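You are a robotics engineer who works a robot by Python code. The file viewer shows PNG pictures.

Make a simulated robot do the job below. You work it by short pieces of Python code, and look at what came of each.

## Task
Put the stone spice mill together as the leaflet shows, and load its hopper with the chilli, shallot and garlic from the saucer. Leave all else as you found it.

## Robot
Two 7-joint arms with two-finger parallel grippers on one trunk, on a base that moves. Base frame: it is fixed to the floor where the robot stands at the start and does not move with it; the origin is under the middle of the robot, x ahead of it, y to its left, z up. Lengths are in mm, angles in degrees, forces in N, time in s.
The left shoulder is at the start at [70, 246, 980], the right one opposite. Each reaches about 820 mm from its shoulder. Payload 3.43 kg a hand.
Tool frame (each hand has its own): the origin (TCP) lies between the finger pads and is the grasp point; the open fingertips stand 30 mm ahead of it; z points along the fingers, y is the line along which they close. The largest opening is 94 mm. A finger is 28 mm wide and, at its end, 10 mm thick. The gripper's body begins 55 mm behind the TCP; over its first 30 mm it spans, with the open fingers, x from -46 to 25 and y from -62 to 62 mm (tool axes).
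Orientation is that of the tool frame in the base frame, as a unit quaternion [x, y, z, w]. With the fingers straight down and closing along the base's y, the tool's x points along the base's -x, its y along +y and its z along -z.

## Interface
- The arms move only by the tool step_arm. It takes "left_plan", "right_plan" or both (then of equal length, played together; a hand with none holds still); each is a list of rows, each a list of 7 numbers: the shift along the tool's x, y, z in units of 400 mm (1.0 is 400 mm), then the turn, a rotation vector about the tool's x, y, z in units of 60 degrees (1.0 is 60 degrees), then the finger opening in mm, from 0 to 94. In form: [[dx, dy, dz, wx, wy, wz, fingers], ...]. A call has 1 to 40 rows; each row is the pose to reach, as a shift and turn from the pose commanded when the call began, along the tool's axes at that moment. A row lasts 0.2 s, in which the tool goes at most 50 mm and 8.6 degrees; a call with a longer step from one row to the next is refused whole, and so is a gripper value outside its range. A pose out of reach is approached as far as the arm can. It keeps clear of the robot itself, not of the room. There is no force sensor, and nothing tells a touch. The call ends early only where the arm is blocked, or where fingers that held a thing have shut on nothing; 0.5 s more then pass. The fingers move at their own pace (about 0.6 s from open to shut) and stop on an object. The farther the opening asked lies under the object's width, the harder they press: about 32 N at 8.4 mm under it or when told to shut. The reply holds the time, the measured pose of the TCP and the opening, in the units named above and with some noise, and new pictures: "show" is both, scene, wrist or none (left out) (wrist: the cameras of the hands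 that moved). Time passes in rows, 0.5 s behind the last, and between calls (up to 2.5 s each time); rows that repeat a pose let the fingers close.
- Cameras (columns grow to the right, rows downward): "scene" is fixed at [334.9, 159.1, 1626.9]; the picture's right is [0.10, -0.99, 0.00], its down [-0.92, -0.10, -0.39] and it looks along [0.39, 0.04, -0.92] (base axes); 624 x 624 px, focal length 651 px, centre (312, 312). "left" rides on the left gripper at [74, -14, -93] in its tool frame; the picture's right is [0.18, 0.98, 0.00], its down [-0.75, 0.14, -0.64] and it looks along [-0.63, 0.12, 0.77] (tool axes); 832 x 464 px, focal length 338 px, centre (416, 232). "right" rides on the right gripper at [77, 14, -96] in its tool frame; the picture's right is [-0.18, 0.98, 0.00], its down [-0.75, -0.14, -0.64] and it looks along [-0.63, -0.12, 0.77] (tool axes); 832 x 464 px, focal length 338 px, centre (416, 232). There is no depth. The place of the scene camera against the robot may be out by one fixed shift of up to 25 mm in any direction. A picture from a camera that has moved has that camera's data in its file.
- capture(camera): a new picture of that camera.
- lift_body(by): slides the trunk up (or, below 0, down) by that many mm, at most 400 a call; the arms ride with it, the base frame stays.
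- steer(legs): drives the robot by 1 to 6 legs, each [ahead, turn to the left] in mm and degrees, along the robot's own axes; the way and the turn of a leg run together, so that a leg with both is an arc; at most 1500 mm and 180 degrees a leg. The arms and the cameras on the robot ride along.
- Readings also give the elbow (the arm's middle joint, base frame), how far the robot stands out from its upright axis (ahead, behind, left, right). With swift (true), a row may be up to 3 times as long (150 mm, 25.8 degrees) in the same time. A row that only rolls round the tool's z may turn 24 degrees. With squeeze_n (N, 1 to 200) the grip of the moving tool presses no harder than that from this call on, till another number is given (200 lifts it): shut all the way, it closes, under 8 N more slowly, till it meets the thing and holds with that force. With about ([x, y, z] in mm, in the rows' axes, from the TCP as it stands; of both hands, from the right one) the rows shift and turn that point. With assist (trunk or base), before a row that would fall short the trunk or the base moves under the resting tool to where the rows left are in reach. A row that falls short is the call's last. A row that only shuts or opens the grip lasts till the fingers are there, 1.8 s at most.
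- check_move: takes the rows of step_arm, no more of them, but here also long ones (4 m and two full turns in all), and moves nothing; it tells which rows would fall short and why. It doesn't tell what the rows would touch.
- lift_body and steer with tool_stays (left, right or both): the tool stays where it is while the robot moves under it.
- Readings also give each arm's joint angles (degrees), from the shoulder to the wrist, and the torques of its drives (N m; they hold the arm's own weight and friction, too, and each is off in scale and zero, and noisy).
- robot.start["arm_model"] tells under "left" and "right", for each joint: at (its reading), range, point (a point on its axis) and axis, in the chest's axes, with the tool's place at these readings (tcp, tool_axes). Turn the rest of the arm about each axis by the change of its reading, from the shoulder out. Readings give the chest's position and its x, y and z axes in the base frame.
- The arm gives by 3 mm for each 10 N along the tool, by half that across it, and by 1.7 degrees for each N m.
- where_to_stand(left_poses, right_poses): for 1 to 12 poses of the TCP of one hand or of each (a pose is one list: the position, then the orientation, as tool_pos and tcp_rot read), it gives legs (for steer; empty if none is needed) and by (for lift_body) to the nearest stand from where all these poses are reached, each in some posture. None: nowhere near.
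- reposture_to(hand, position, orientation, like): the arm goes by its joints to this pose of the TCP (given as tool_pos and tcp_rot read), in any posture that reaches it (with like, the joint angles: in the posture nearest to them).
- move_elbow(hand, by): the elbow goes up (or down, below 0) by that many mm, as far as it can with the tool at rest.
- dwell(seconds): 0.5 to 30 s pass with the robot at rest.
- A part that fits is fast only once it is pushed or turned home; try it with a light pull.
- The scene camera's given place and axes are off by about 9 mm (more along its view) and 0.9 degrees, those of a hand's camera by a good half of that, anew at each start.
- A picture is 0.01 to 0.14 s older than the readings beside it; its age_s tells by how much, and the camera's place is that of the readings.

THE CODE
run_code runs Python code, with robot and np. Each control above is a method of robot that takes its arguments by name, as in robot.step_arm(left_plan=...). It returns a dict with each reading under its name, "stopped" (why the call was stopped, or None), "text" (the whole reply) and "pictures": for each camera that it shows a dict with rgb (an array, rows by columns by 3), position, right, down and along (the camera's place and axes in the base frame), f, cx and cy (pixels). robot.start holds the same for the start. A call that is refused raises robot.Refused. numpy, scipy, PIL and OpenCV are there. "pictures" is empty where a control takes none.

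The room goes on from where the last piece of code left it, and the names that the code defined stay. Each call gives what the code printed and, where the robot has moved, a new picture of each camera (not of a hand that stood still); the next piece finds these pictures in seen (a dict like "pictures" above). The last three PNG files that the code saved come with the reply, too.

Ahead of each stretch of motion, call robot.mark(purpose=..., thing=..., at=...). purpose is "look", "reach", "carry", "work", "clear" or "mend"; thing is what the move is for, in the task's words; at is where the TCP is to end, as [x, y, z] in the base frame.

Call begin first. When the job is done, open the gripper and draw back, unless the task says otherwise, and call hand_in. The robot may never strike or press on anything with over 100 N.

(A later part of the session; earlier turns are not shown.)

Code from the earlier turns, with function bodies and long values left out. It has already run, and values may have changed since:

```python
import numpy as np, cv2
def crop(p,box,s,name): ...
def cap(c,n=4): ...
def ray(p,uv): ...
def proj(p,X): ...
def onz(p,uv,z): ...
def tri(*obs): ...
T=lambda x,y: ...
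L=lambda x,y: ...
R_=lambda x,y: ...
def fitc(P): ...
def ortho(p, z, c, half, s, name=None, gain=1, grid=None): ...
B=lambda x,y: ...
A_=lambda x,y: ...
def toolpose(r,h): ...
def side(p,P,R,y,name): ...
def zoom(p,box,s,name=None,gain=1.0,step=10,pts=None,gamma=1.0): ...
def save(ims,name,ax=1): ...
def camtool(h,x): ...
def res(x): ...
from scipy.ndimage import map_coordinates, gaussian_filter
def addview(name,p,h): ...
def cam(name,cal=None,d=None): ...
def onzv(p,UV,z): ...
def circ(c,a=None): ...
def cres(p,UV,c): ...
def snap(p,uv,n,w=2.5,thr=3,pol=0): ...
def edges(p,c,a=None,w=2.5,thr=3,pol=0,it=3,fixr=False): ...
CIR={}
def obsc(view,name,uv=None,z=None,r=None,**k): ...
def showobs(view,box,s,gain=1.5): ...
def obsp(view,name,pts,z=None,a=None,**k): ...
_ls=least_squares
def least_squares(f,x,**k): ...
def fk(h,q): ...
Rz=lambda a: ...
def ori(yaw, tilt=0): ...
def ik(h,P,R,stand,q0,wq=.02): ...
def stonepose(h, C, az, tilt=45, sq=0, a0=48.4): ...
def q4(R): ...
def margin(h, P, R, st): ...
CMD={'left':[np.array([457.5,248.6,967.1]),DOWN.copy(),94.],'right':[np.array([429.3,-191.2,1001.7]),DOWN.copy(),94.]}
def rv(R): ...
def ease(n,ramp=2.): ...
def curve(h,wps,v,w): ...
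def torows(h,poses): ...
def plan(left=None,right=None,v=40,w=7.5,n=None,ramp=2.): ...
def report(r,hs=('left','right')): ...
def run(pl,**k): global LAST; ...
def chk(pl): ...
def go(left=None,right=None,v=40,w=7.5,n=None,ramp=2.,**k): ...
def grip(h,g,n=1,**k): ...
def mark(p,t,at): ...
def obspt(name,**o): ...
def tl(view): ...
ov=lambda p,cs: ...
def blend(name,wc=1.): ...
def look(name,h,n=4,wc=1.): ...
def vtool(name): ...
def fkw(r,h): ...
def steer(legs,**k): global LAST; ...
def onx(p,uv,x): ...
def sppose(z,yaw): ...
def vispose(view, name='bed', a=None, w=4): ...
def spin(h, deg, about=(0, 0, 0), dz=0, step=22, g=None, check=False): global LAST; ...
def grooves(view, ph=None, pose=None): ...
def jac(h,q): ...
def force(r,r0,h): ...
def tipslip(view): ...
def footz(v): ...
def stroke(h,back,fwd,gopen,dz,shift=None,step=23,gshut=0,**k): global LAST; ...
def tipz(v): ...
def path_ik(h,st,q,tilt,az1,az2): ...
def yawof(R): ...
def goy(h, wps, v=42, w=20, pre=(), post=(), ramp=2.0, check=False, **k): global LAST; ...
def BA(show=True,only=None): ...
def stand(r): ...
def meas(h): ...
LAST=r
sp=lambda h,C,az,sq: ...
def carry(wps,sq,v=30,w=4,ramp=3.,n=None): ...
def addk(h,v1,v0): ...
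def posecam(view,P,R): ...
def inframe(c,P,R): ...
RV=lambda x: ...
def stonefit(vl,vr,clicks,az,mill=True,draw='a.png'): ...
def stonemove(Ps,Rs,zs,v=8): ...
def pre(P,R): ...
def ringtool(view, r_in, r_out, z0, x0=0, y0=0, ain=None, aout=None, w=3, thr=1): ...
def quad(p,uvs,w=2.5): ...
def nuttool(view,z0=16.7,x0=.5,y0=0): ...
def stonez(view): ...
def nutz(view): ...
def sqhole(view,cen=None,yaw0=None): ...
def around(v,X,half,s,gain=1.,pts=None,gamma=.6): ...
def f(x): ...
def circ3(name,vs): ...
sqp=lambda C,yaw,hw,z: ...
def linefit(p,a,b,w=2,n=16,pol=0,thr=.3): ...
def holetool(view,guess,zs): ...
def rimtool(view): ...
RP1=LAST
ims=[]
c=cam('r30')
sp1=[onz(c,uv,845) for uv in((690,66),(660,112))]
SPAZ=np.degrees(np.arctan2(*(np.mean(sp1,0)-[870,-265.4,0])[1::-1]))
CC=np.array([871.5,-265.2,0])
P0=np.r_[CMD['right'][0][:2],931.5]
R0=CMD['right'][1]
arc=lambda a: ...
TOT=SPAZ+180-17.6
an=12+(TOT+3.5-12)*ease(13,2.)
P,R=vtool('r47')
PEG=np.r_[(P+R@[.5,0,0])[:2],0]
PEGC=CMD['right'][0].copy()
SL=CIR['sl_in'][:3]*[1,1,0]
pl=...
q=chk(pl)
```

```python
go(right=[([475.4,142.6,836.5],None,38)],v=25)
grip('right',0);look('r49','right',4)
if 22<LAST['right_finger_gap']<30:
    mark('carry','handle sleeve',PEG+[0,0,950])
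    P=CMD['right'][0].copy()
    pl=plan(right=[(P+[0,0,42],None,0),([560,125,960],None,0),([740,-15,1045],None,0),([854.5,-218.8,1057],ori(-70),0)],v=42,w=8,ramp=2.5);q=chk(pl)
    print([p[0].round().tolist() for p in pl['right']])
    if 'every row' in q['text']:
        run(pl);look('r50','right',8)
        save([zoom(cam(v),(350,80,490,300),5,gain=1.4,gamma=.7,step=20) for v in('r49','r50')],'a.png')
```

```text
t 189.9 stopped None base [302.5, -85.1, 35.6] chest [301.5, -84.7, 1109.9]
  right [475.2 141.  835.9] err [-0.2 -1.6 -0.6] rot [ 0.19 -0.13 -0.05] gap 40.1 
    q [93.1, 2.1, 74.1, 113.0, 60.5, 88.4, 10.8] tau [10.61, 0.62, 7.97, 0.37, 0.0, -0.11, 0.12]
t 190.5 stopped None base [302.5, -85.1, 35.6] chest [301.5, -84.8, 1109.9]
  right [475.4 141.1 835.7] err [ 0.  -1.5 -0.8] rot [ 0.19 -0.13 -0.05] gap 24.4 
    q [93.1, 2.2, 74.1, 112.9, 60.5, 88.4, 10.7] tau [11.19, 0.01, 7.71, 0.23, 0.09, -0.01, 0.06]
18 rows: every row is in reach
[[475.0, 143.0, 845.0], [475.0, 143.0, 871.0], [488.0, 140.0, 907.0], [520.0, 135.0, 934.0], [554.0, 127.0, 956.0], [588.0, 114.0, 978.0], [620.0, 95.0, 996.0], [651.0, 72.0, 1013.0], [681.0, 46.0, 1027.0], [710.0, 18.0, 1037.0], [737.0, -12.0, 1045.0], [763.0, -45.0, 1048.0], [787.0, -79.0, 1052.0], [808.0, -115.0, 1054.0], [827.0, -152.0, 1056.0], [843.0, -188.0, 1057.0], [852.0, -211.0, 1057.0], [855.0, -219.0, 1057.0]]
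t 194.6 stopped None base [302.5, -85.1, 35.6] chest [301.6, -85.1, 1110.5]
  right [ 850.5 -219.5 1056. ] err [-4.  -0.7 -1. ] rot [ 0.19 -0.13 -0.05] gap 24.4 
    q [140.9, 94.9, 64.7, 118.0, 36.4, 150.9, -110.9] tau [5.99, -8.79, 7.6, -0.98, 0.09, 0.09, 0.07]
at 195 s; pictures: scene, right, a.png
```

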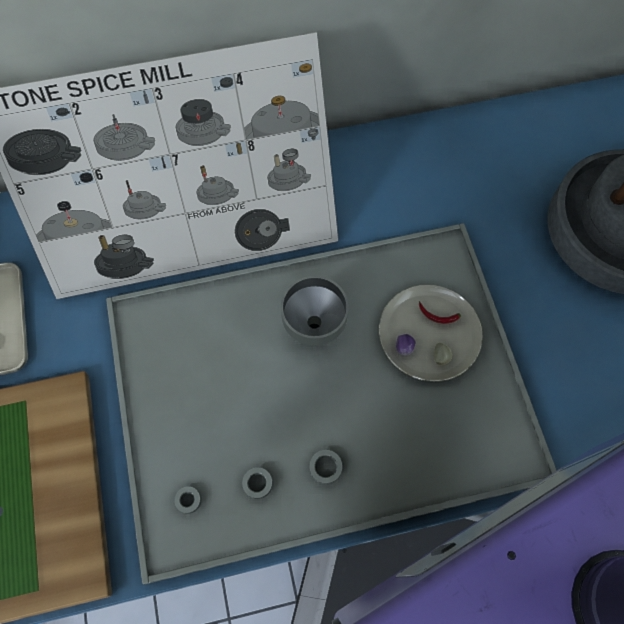

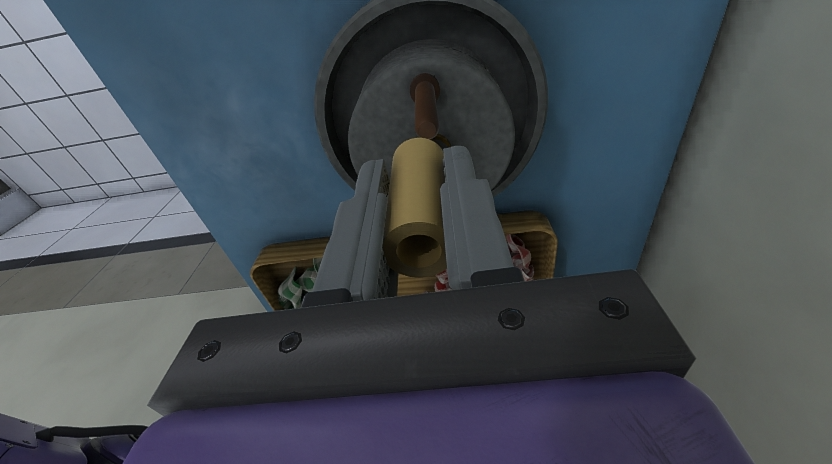

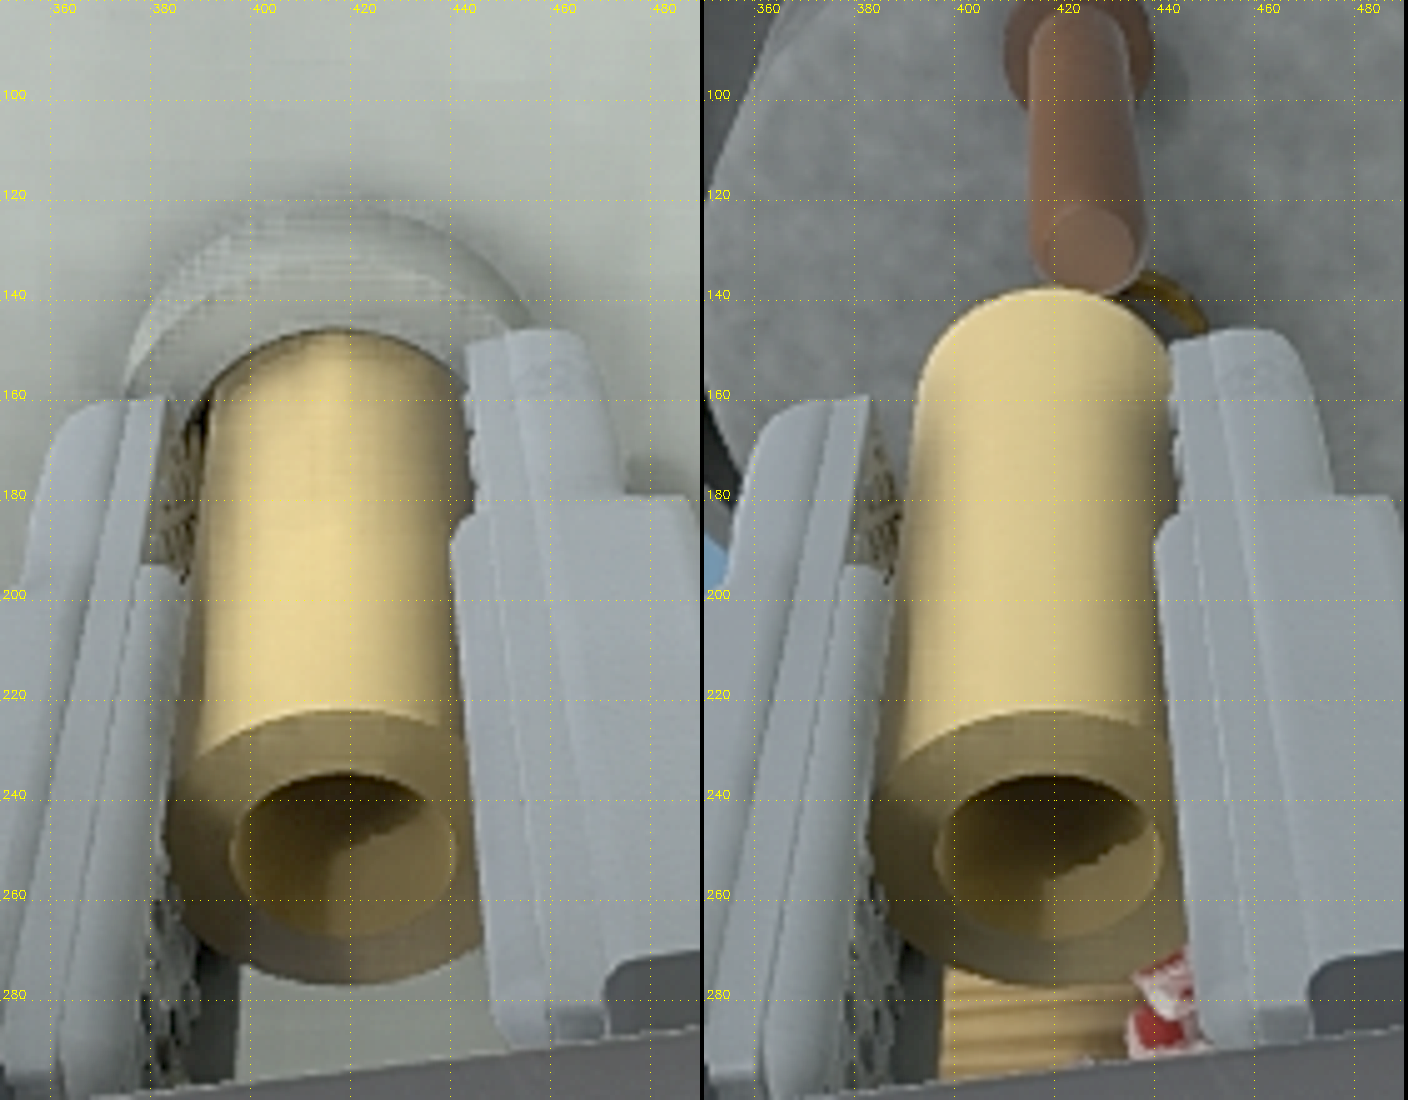

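```python
T_=tl('r49');E,c=edges(T_,[0,0,36.6,20.98],a=np.arange(-75,40,4),w=3,thr=.2);zb=vtool('r49')[0][2]-786.8;print('holder',c,zb)
T_=tl('r50');P,R=vtool('r50')
E1,cb=edges(T_,[0,0,zb,13],a=np.arange(-70,71,4),pol=-1,w=3);E2,ct=edges(T_,[0,0,zb-64.1,7.62],w=3,thr=.3);print('bottom',cb,'top',ct)
def pegtool(view,uvc,uvt=None):
    T_=tl(view);P,R=vtool(view);rz=rimtool(view);zs=rz[2]-50.3
    E,cc=edges(T_,np.r_[onz(T_,uvc,zs-6.3),11],a=np.r_[np.arange(-125,-60,5),np.arange(55,126,5)],w=2.5,thr=.2,fixr=True);print('rim',rz,'stone z',zs,P[2]-894.2,'collar',cc)
    if uvt:
        E2,c2=edges(T_,np.r_[onz(T_,uvt,zs-78.4),5],w=1.5,thr=.1,fixr=True);print('peg top',c2);return cc,c2,np.vstack([E,E2])
    return cc,None,E
cc,c2,E=pegtool('r50',(425,89.5),(427.5,130))
save([zoom(T_,(380,60,460,170),10,gain=1.4,gamma=.7,pts=[E,E1])],'a.png')
```

```text
holder [ 1.35 -0.81 36.6  19.64] 49.12747409937003
bottom [-0.52 -0.04 49.13 13.03] top [ -0.58  -0.2  -14.97   7.8 ]
rim [-50.27   2.14 212.25] stone z 161.95199036547706 162.0284242413136 collar [  0.52   4.68 155.65  11.  ]
peg top [ 0.64  4.8  83.55  5.  ]
at 195 s; pictures: a.png
```

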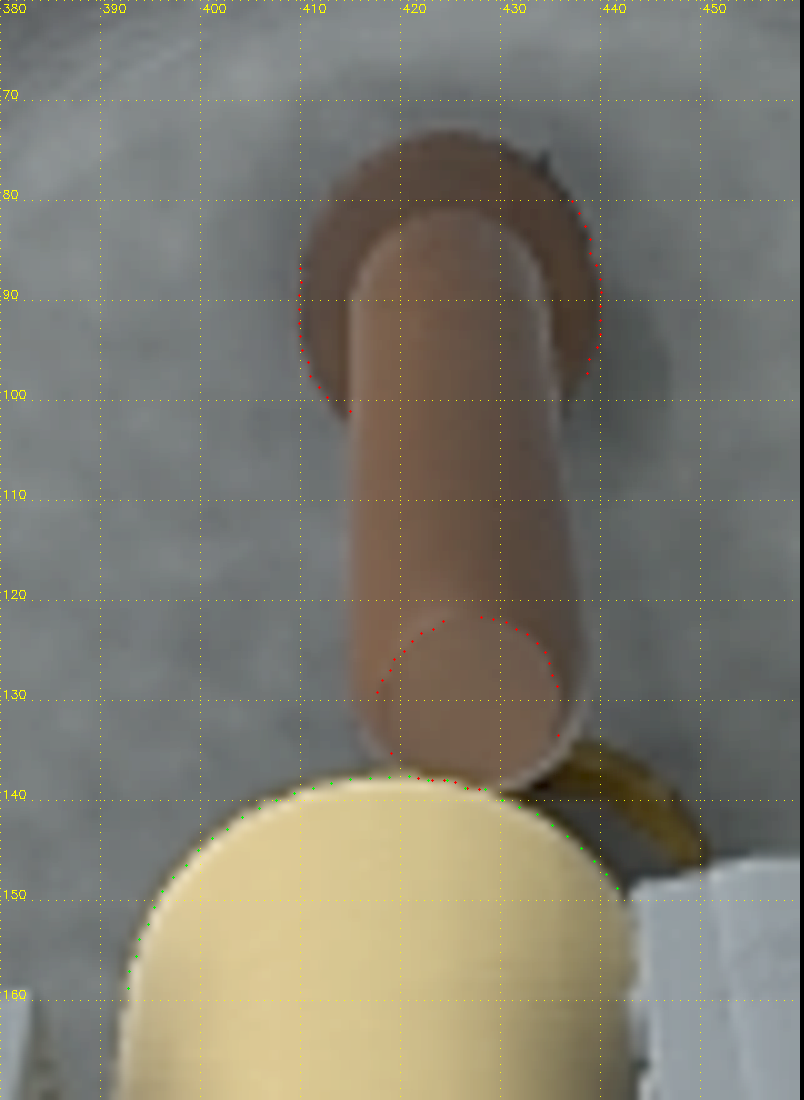

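```python
d=R@(c2[:3]-cb[:3]);print(d)
go(right=[(CMD['right'][0]+d+[0,0,4],None,0)],v=14)
look('r51','right',6);RP0=LAST;T_=tl('r51');P,R=vtool('r51')
cc2,_,E=pegtool('r51',proj(T_,np.array([-.5,0,P[2]-900.5])))
save([zoom(T_,(380,70,460,170),10,gain=1.4,gamma=.7,pts=[E])],'a.png')
```

```text
[  4.21   2.82 -34.41]
t 196.0 stopped None base [302.5, -85.1, 35.6] chest [301.7, -85.0, 1110.5]
  right [ 855.4 -217.3 1025.9] err [-3.31 -1.32 -0.69] rot [ 0.19 -0.13 -0.05] gap 24.4 
    q [140.3, 96.2, 60.5, 119.0, 40.2, 142.3, -104.8] tau [6.03, -8.48, 7.51, -0.26, 0.08, -0.13, 0.12]
rim [-51.33  -3.93 182.43] stone z 132.12891200968704 131.80317492059135 collar [ -0.53  -1.5  125.83  11.  ]
at 196 s; pictures: scene, right, a.png
```

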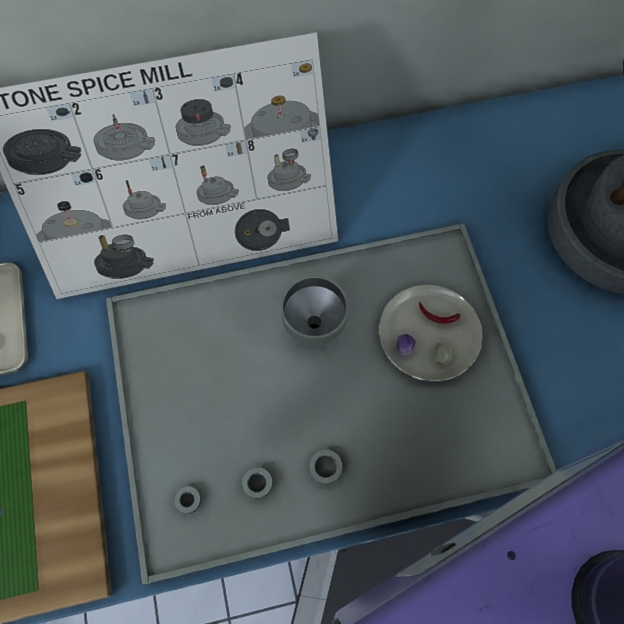

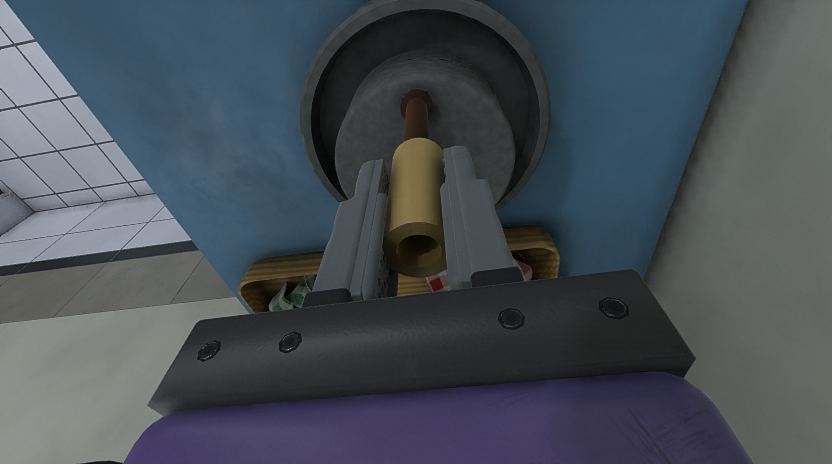

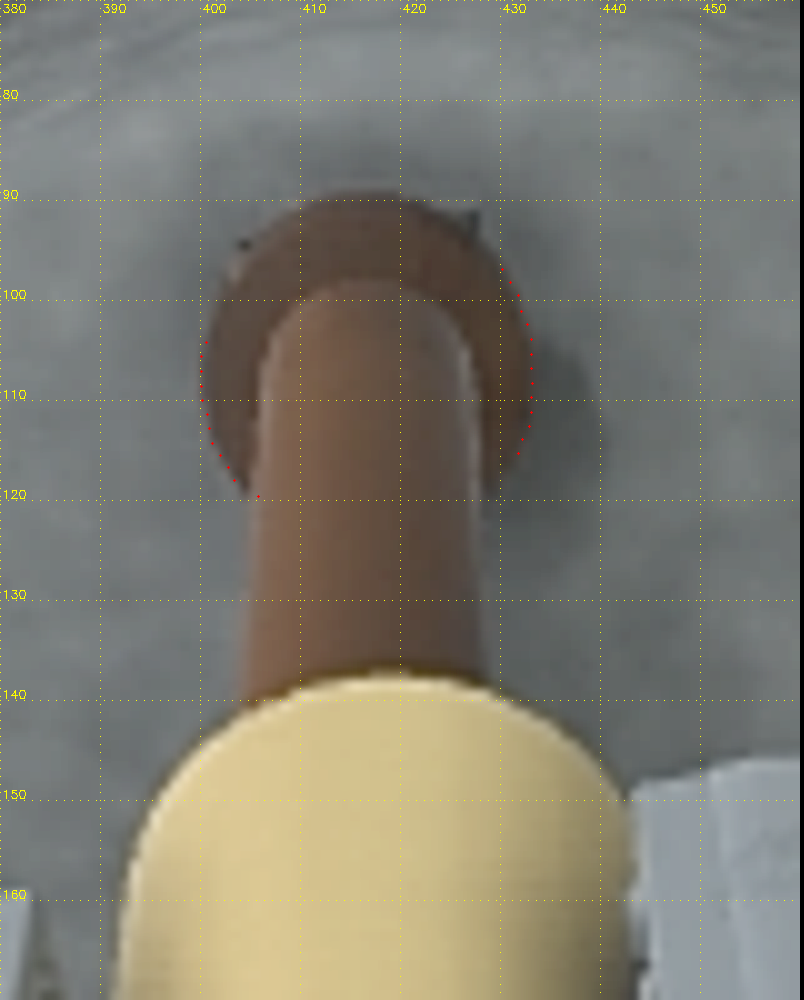

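```python
W=CMD['right'][0]+R@[.1,-1.25,0]
go(right=[(W+[0,0,-3],None,0),(W+[0,0,-14],None,0)],v=6)
print(force(LAST,RP0,'right'))
if LAST['right_tool_pos'][2]-CMD['right'][0][2]<2 and force(LAST,RP0,'right')[2]>-6:
    go(right=[(W+[0,0,-79],None,0)],v=15);print(force(LAST,RP0,'right'))
look('r52','right',6,wc=0);rz=rimtool('r52');print(rz,'collar top in tool',rz[2]-56.6)
save([zoom(cam(v),(350,100,490,300),5,gain=1.4,gamma=.7,step=20) for v in('r51','r52')],'a.png')
```

```text
t 197.4 stopped None base [302.5, -85.1, 35.6] chest [301.7, -85.0, 1110.5]
  right [ 857.1 -217.2 1012.2] err [-0.4  -0.89 -0.39] rot [ 0.19 -0.13 -0.05] gap 24.4 
    q [139.8, 97.5, 59.0, 119.8, 40.6, 139.7, -103.3] tau [5.76, -8.24, 7.4, -0.13, 0.09, -0.09, 0.12]
[-0.64 -0.66 -0.41]
t 199.1 stopped None base [302.5, -85.2, 35.6] chest [301.0, -85.0, 1110.6]
  right [ 856.8 -218.2  948.8] err [-0.7  -1.89  1.21] rot [ 0.19 -0.13 -0.05] gap 24.4 
    q [138.0, 101.4, 51.0, 122.0, 42.3, 126.8, -95.8] tau [4.28, -7.5, 6.23, 0.63, 0.07, -0.14, 0.15]
[-2.01  0.25 -4.15]
[-50.44  -3.85 105.63] collar top in tool 49.02664845341092
at 199 s; pictures: scene, right, a.png
```

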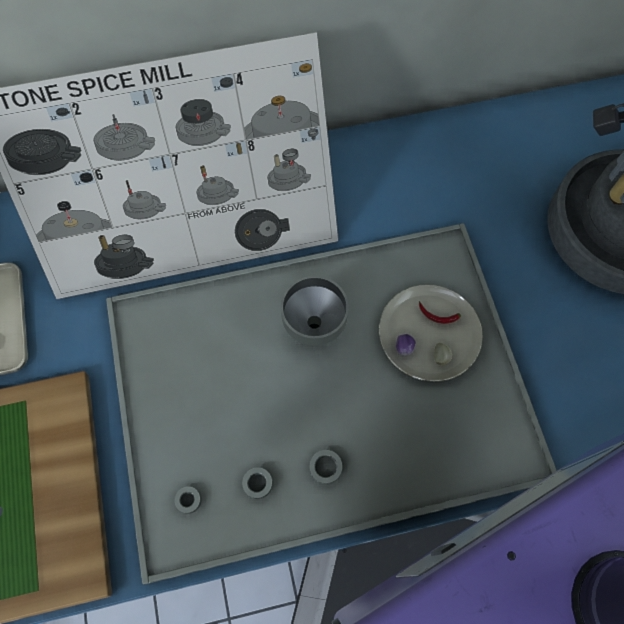

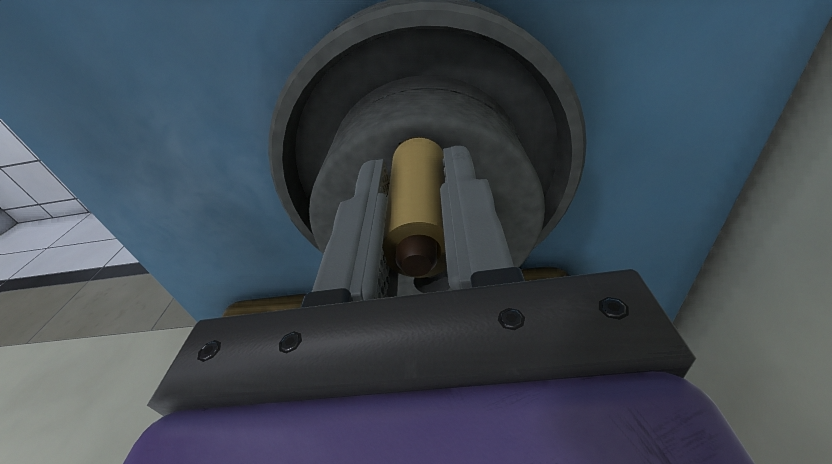

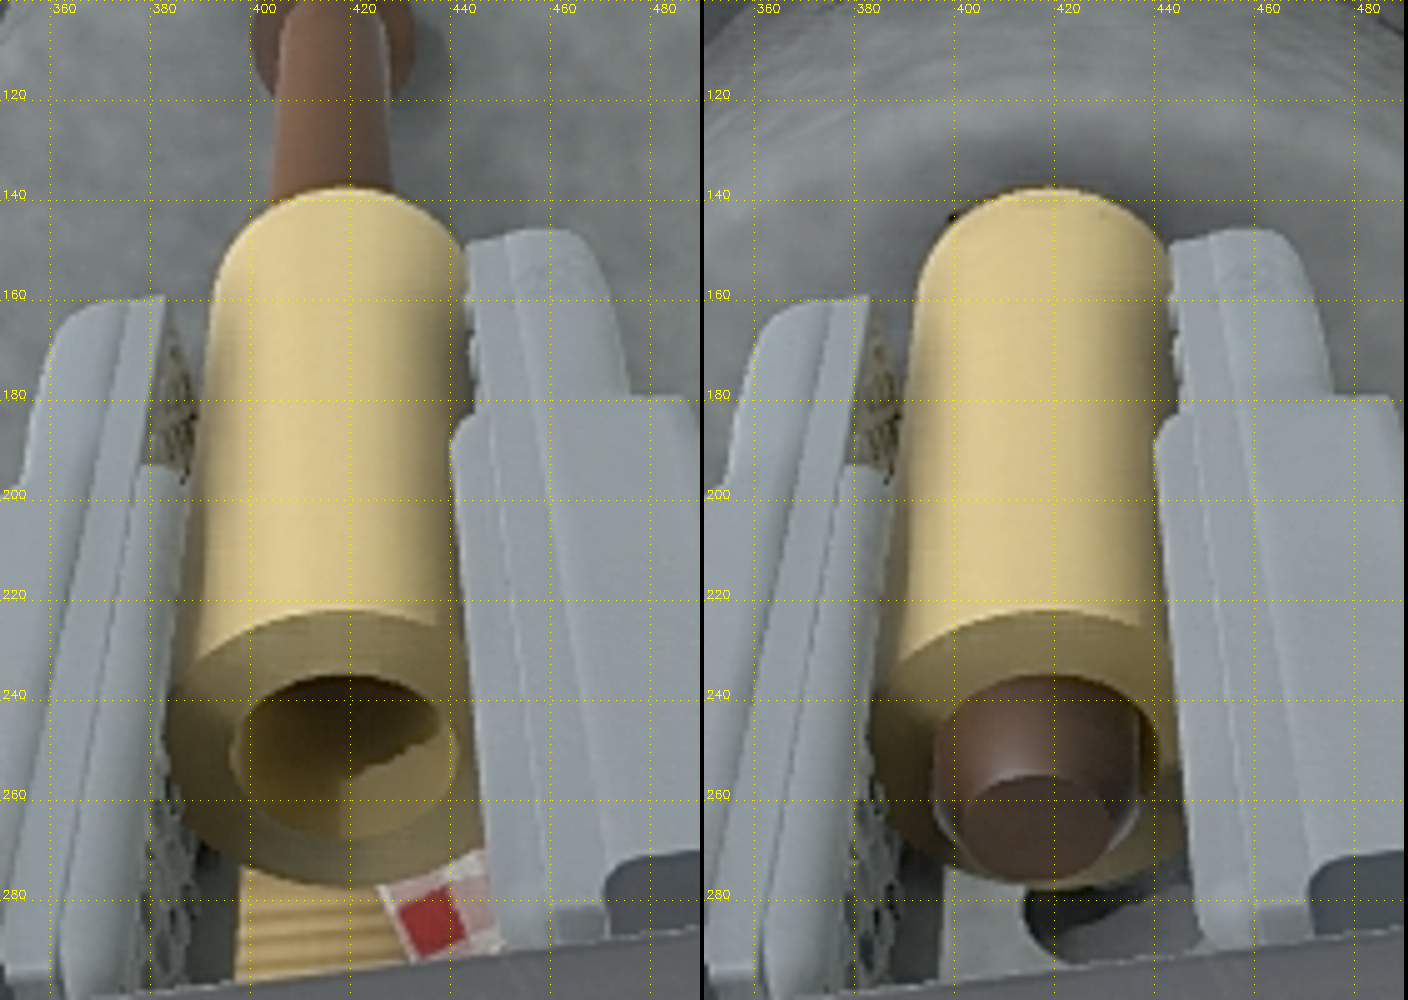

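```python
P=CMD['right'][0].copy()
mark('clear','handle sleeve',P+[0,0,75])
grip('right',42)
go(right=[(P+[0,0,75],None,94)],v=30)
look('r53','right',8);c=cam('r53');Pv,Rv=vtool('r53');rz=rimtool('r53');RC=Pv+Rv@rz;print('rim',RC)
E,cf=edges(c,np.r_[RC[:2]+44*np.array([np.cos(np.radians(-72)),np.sin(np.radians(-72))]),RC[2]+50.3,13.22],pol=1,w=5,thr=.5);print('feed',cf,cf[:3]-RC)
HP=CIR['hop_top'][:3]*[1,1,0]
mark('reach','hopper',HP+[0,0,885])
pl=plan(right=[([770,0,1005],None,94),(HP+[0,1,945],ori(-70),94)],v=42);q=chk(pl)
if 'every row' in q['text']:
    run(pl);look('r54','right',6)
save([zoom(cam('r53'),(290,40,560,290),4,gain=1.6,gamma=.7,step=20,pts=[E])],'a.png')
save([around('r31',HP+[0,0,830],70,6,1.3),around('r0',HP+[0,0,830],70,6,1.3)],'b.png')
```

```text
t 199.8 stopped None base [302.5, -85.1, 35.6] chest [301.4, -85.0, 1110.4]
  right [ 857.7 -217.4  947.3] err [ 0.2  -1.09 -0.29] rot [ 0.19 -0.13 -0.05] gap 42.2 
    q [137.9, 101.5, 50.9, 122.1, 42.2, 126.5, -95.6] tau [6.41, -8.7, 8.03, 0.23, 0.16, 0.06, 0.05]
t 201.3 stopped None base [302.5, -85.1, 35.6] chest [301.6, -85.0, 1110.5]
  right [ 857.6 -219.2 1020.6] err [ 0.1  -2.89 -1.99] rot [0.29 0.22 0.11] gap 93.9 
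    q [139.5, 96.8, 60.7, 119.1, 40.3, 141.8, -104.8] tau [6.3, -9.07, 7.72, -0.72, 0.08, 0.1, 0.08]
rim [ 871.76 -265.38  843.93]
feed [ 883.22 -307.75  894.23   13.18] [ 11.46 -42.37  50.3 ]
13 rows: every row is in reach
t 204.4 stopped None base [302.5, -85.2, 35.6] chest [302.5, -85.7, 1109.0]
  right [664.7 175.4 944.3] err [-0.54 -1.04 -0.7 ] rot [ 0.07  0.09 -0.05] gap 93.9 
    q [108.0, 19.0, 75.4, 99.0, 77.2, 94.9, -26.5] tau [14.06, 1.53, 8.41, -1.77, 0.05, -0.1, 0.12]
at 204 s; pictures: scene, right, a.png, b.png
```

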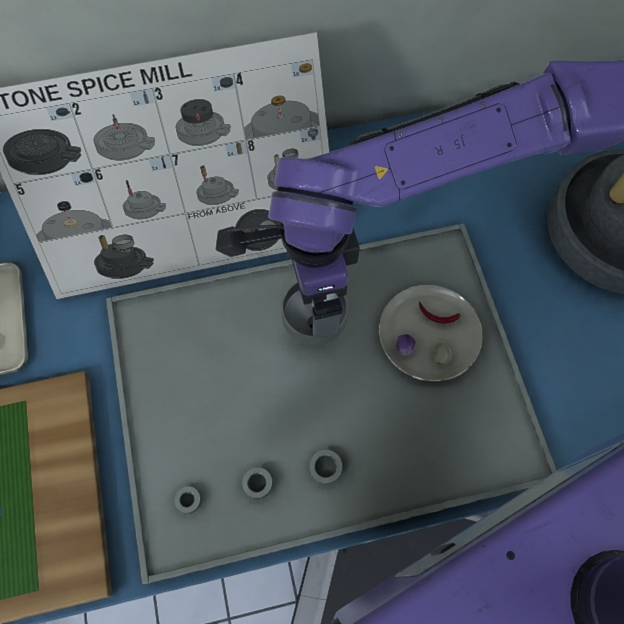

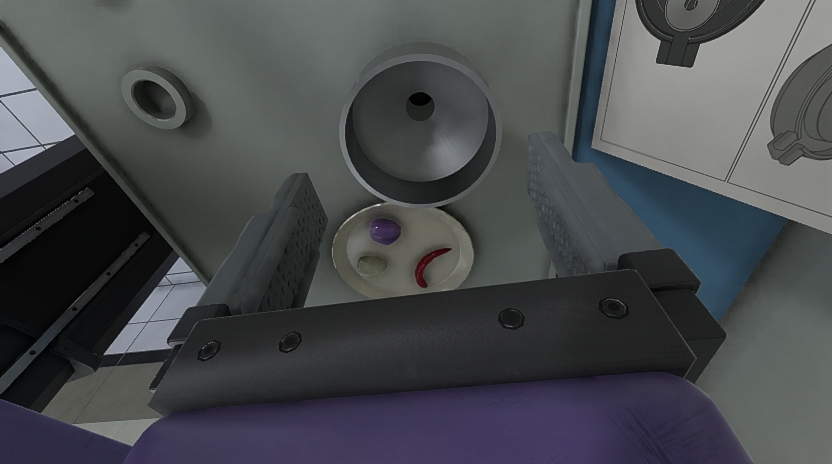

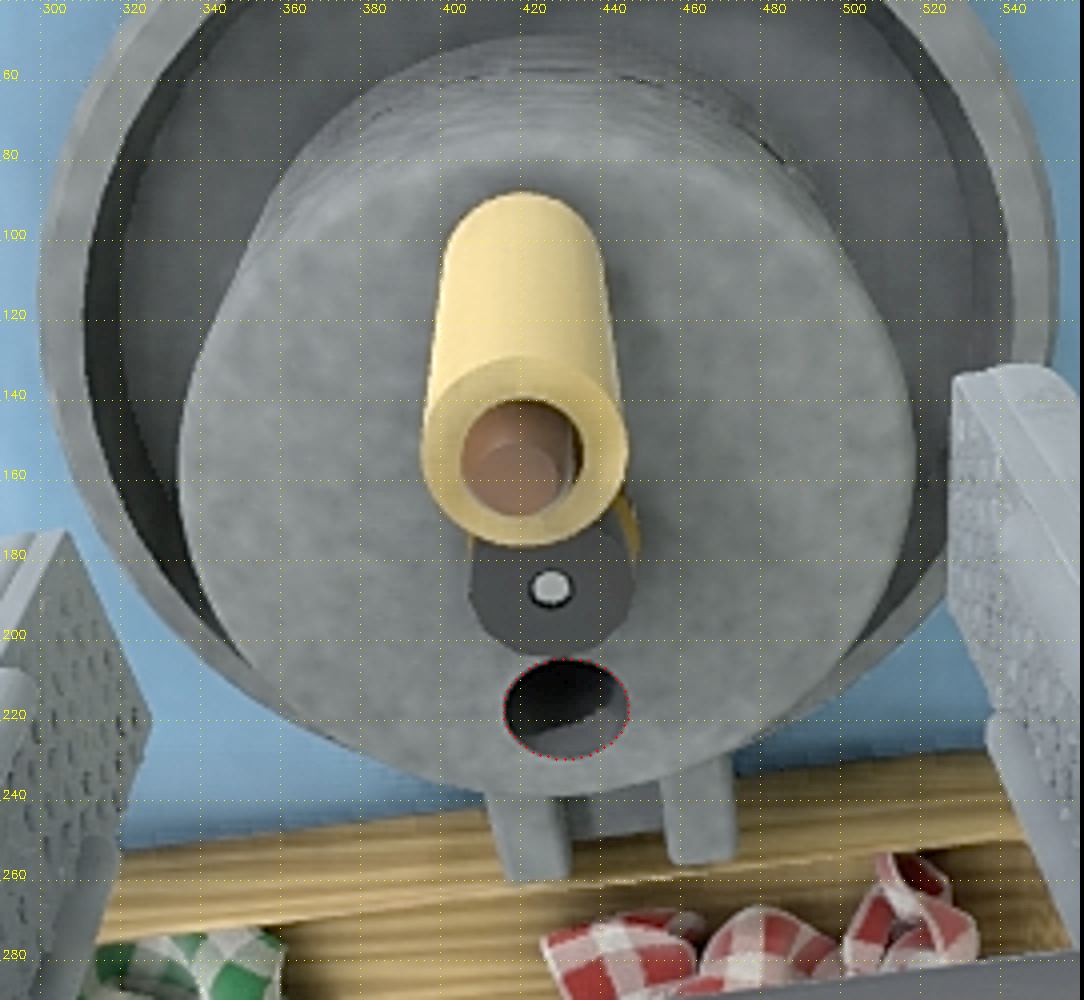

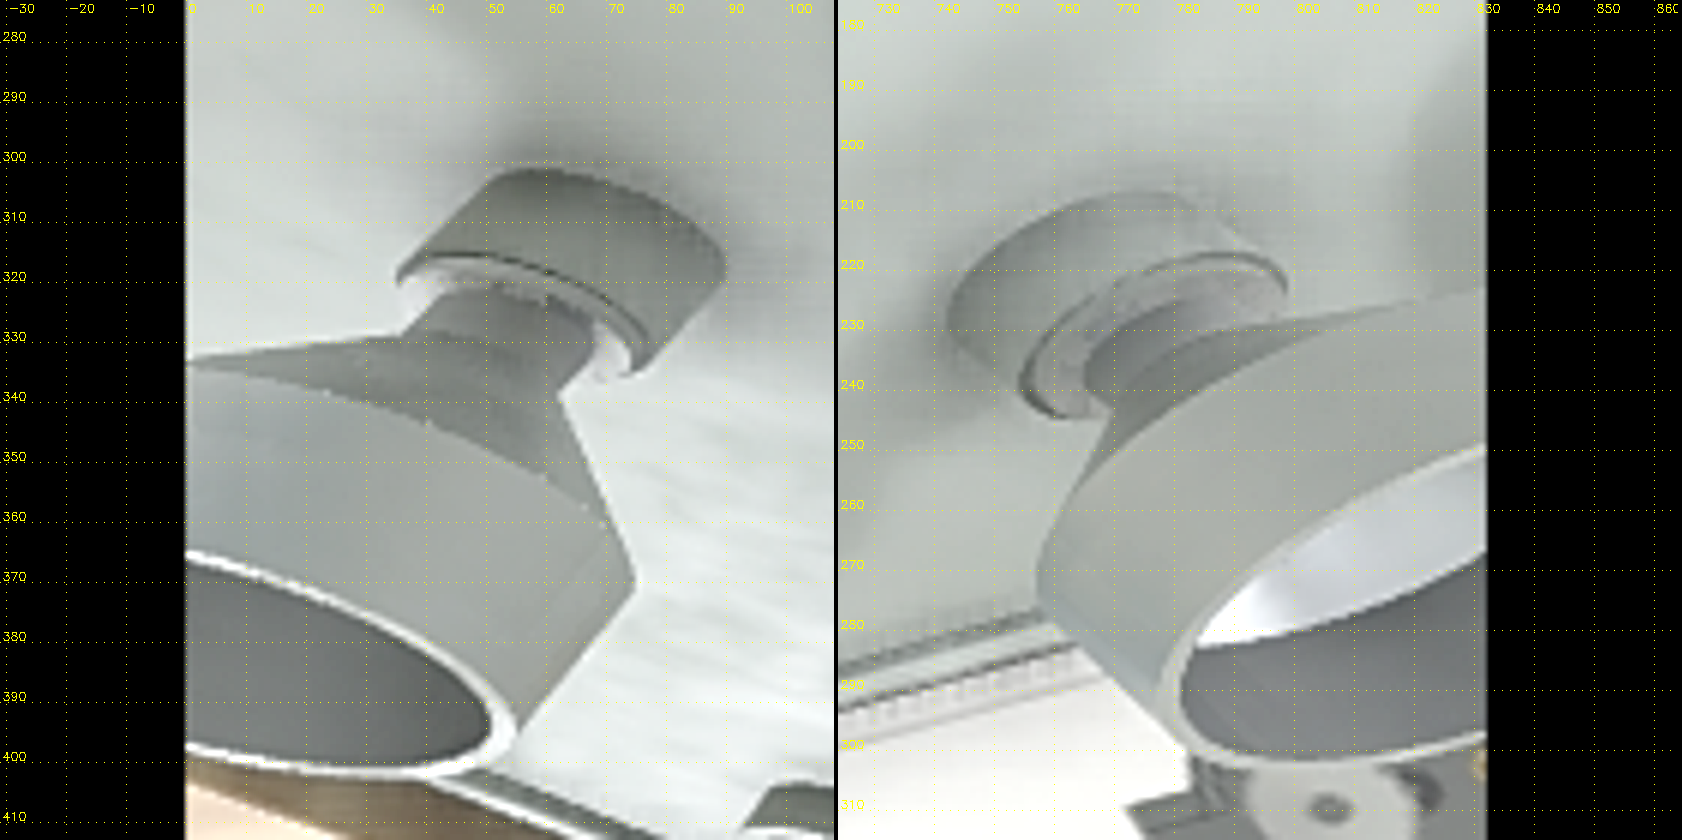

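```python
c=cam('r54');P,R=vtool('r54');print(P,CMD['right'][0])
E,hi=edges(c,CIR['hop_top'],a=np.arange(-170,30,4),pol=1,w=4);E2,ho=edges(c,np.r_[hi[:3],44],a=np.arange(-170,30,4),w=2);print(hi,ho)
def coax(c,pts,xy,z0,r0,**k):
    q=_ls(lambda x:cres(c,np.array(pts,float),np.r_[xy,x]),[z0,r0]);return np.r_[xy,q.x]
E3,th=edges(c,coax(c,[(420,92.5),(406,106),(420,121),(434.5,107)],hi[:2],820,10),thr=.3,pol=1);th=coax(c,E3,hi[:2],820,10);print('throat',th)
E4,bd=edges(c,coax(c,[(353,125),(420,182),(488,115)],hi[:2],850,41),a=np.arange(-150,10,4),thr=.3);print('band',coax(c,E4,hi[:2],850,41))
print('flange',coax(cam('r0'),[(754.5,240),(760,231),(773,221),(788,217),(797,220)],HP[:2],806,20),'holder foot',coax(cam('r0'),[(742,228),(747,217),(760,209.5),(775,207)],HP[:2],787,20))
print('flange',coax(cam('r31'),[(35.5,319),(45,315),(60,318),(72,325),(77,331)],HP[:2],806,20))
# the food
for nm,o in(('shallot',dict(r54=(385,231),r16=(582,220),s5=(405.7,344.3),r23=(624,237),r48=(604,259))),('garlic',dict(r54=(371.5,265),s5=(442.5,353.7),r30=(121,270),l0=(152.7,229))),('chilli tip',dict(r54=(451,248),r16=(668,220),s5=(419.6,301),r30=(49,198))),('chilli stem',dict(s5=(460,315.5),r30=(127,227),r46=(131,247.5)))):
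    X,e=tri(*[(cam(v),uv) for v,uv in o.items()]);print(nm,X,np.array(e).ravel())
print(CIR['saucer'])
save([ortho(cam(v),797,[675,14],80,4.6,gain=1.5,grid=20) for v in('s5','r54')],'a.png')
```

```text
[664.81 176.38 944.34] [665.24 176.44 945.  ]
[665.59 176.14 872.54  40.61] [665.57 176.06 872.54  43.73]
throat [665.59 176.14 818.08   9.58]
band [665.59 176.14 845.84  40.68]
flange [665.24 175.44 806.32  20.43] holder foot [665.24 175.44 784.23  19.17]
flange [665.24 175.44 806.18  19.67]
shallot [653.61  47.38 796.97] [-0.24  0.55 -0.16 -0.13 -0.24 -0.13 -1.04 -0.26  0.73 -0.2 ]
garlic [644.2   -4.11 795.72] [-0.68  2.03 -0.15  0.7  -1.   -1.66  0.64 -0.25]
chilli tip [722.52  30.59 791.52] [ 0.08  1.46 -0.57  0.18 -0.74  0.57 -0.42 -1.14]
chilli stem [704.9  -28.47 794.51] [ 0.46  0.41  0.03 -1.31 -1.1   0.78]
[674.83  13.51 798.85  72.  ]
at 204 s; pictures: a.png
```

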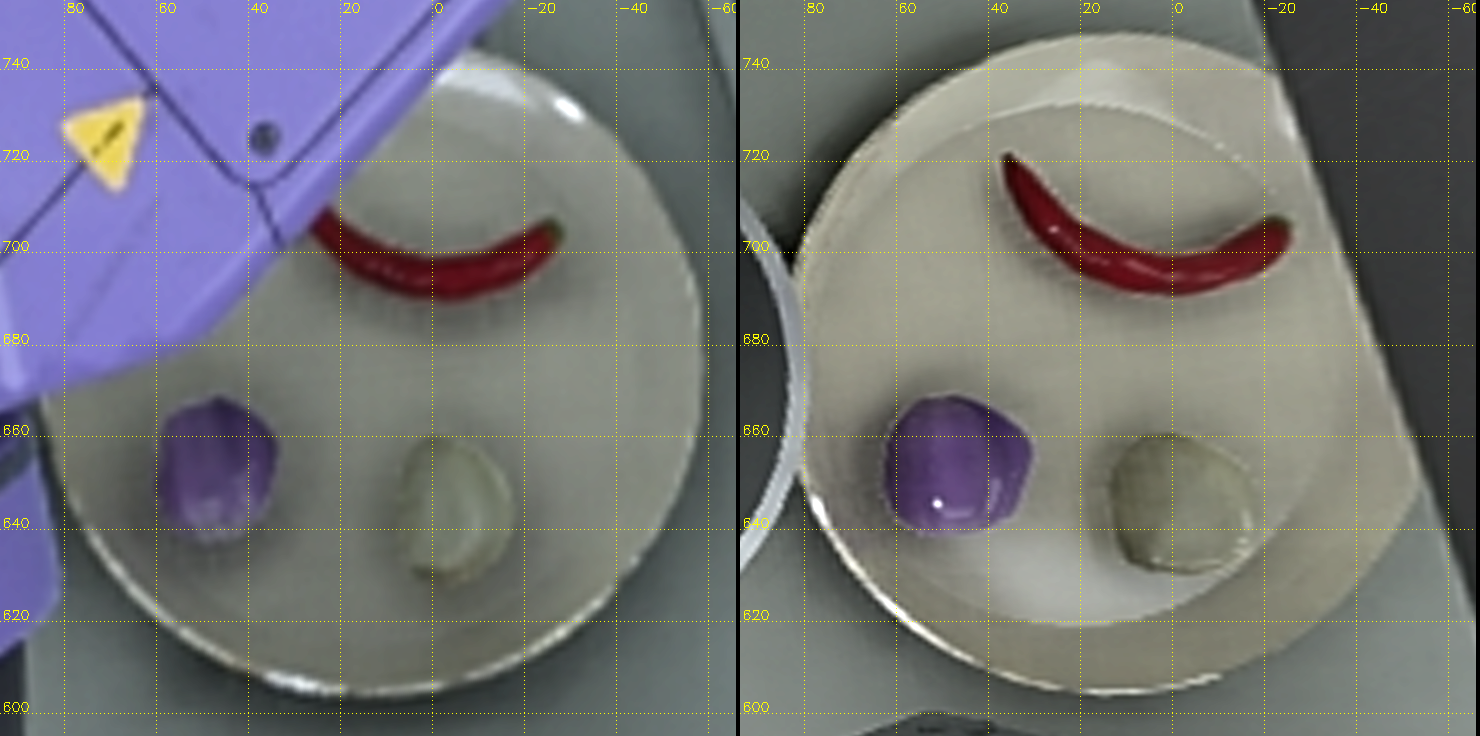

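```python
def hoptool(view,z0):
    T_=tl(view);a=np.r_[np.arange(-55,56,4),np.arange(130,231,4)]
    E,c=edges(T_,[.3,0,z0,40.7],a=a,pol=1,w=7,thr=.5,it=4);q=_ls(lambda x:cres(T_,E,np.r_[x,40.7]),c[:3],loss='cauchy',f_scale=.4);print(view,'hopper top',c,q.x,len(E));return c,E
W=CMD['right'][0]+np.r_[hi[:2]-P[:2],0]
go(right=[(np.r_[W[:2],908],None,94)],v=18)
look('r55','right',4);P,R=vtool('r55');c,E=hoptool('r55',P[2]-872.5)
assert abs(c[1])<4 and abs(c[3]-40.7)<1
W=CMD['right'][0]+R@[c[0]-.3,c[1],0]
go(right=[(W+[0,0,-3],None,94),(np.r_[W[:2],886],None,94)],v=10)
look('r56','right',4);P,R=vtool('r56');c,E=hoptool('r56',P[2]-872.5);ZH=P[2]-872.5
save([zoom(cam('r56'),(280,60,570,300),4,gain=1.4,gamma=.8,step=20,pts=[E])],'a.png')
```

```text
t 206.1 stopped None base [302.5, -85.2, 35.6] chest [302.5, -85.7, 1109.0]
  right [665.8 174.7 907.5] err [-0.22 -1.49 -0.5 ] rot [ 0.07  0.09 -0.05] gap 93.9 
    q [104.4, 18.9, 73.3, 99.3, 74.9, 91.0, -24.2] tau [14.14, 1.3, 7.9, -1.77, 0.08, -0.08, 0.05]
r55 hopper top [ 0.74 -0.55 35.2  40.65] [ 0.65 -0.57 35.36] 54
t 207.6 stopped None base [302.5, -85.2, 35.6] chest [302.5, -85.7, 1109.0]
  right [666.5 175.  884.2] err [ 1.15 -1.42 -1.8 ] rot [ 0.07  0.09 -0.05] gap 93.9 
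    q [102.1, 18.3, 72.1, 99.0, 73.5, 88.7, -22.8] tau [14.4, 0.17, 8.26, -1.52, 0.06, -0.08, 0.05]
r56 hopper top [ 0.28 -0.28 12.37 40.61] [ 0.1  -0.31 12.63] 54
at 208 s; pictures: scene, right, a.png
```

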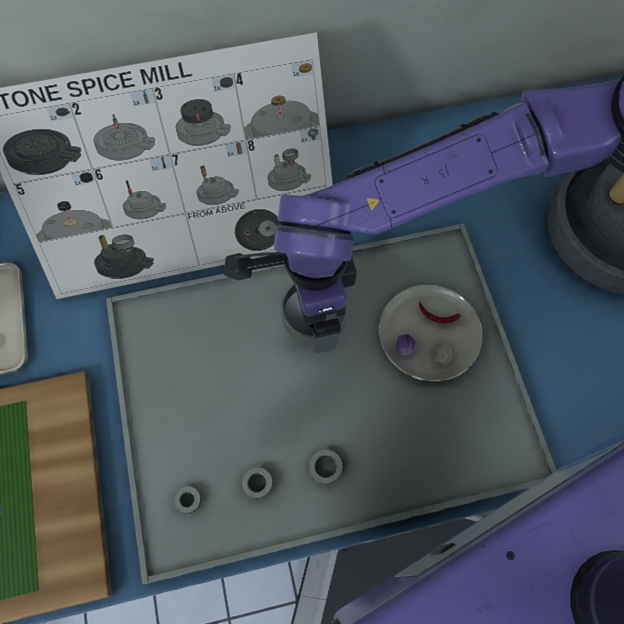

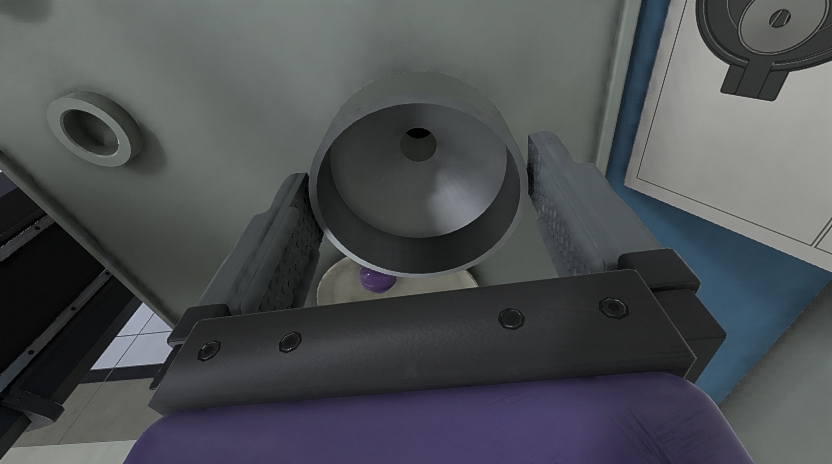

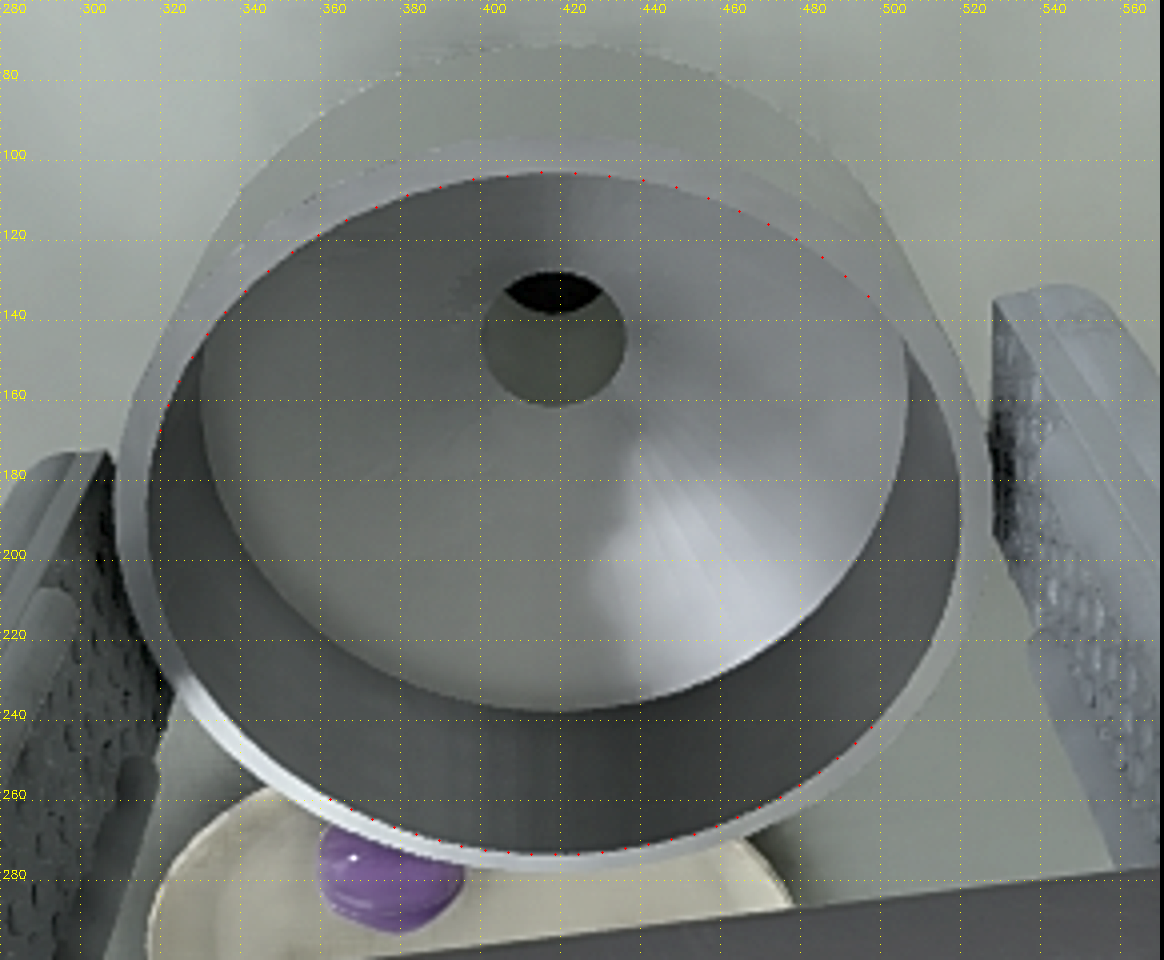

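```python
grip('right',70);look('r57','right',4);hoptool('r57',12.5)
FD=np.array([883.0,-307.7,0])
if 83<LAST['right_finger_gap']<90:
    mark('carry','hopper',FD+[0,0,975])
    P=CMD['right'][0].copy()
    pl=plan(right=[(P+[0,0,50],None,70),([725,20,1010],None,70),([792,-235,1034],None,70),(FD+[0.3,1,1022],ori(-70),70)],v=38,w=8,ramp=3);q=chk(pl)
    print([(p[0].round().tolist(),round(np.linalg.norm(p[0][:2]-[857,-217]))) for p in pl['right']])
    if 'every row' in q['text']:
        run(pl);look('r58','right',8);c,E=hoptool('r58',12.5);print(rimtool('r58'))
```

```text
t 208.2 stopped None base [302.5, -85.2, 35.6] chest [302.5, -85.8, 1109.0]
  right [666.6 175.2 884.1] err [ 1.25 -1.22 -1.9 ] rot [ 0.07  0.09 -0.05] gap 84.9 
    q [102.0, 18.3, 72.0, 98.9, 73.5, 88.7, -22.8] tau [15.02, 0.12, 8.18, -1.29, 0.04, -0.09, 0.1]
r57 hopper top [ 0.   -0.07 12.5  40.71] [ 0.02 -0.07 12.48] 54
20 rows: every row is in reach
[([665.0, 176.0, 892.0], 438), ([665.0, 176.0, 911.0], 438), ([666.0, 176.0, 942.0], 437), ([675.0, 152.0, 968.0], 411), ([688.0, 121.0, 983.0], 378), ([700.0, 89.0, 994.0], 343), ([713.0, 55.0, 1003.0], 308), ([725.0, 21.0, 1010.0], 272), ([734.0, -14.0, 1015.0], 237), ([742.0, -50.0, 1020.0], 203), ([749.0, -85.0, 1024.0], 170), ([756.0, -121.0, 1028.0], 139), ([764.0, -157.0, 1031.0], 111), ([774.0, -192.0, 1033.0], 87), ([788.0, -227.0, 1034.0], 70), ([809.0, -256.0, 1033.0], 62), ([837.0, -279.0, 1029.0], 65), ([863.0, -295.0, 1025.0], 78), ([878.0, -304.0, 1023.0], 89), ([883.0, -307.0, 1022.0], 93)]
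t 212.7 stopped None base [302.5, -85.2, 35.6] chest [302.8, -85.9, 1108.6]
  right [ 881.  -310.6 1023.7] err [-2.3 -3.9  1.7] rot [ 0.07  0.09 -0.05] gap 84.9 
    q [115.7, 104.9, 86.1, 112.1, 33.2, 146.3, -125.2] tau [4.87, -5.43, 7.78, 0.15, 0.11, -0.03, 0.12]
r58 hopper top [-0.19 -0.04 12.5  40.72] [-0.16 -0.03 12.45] 54
[ 45.03   4.44 179.31]
at 213 s; pictures: scene, right
```

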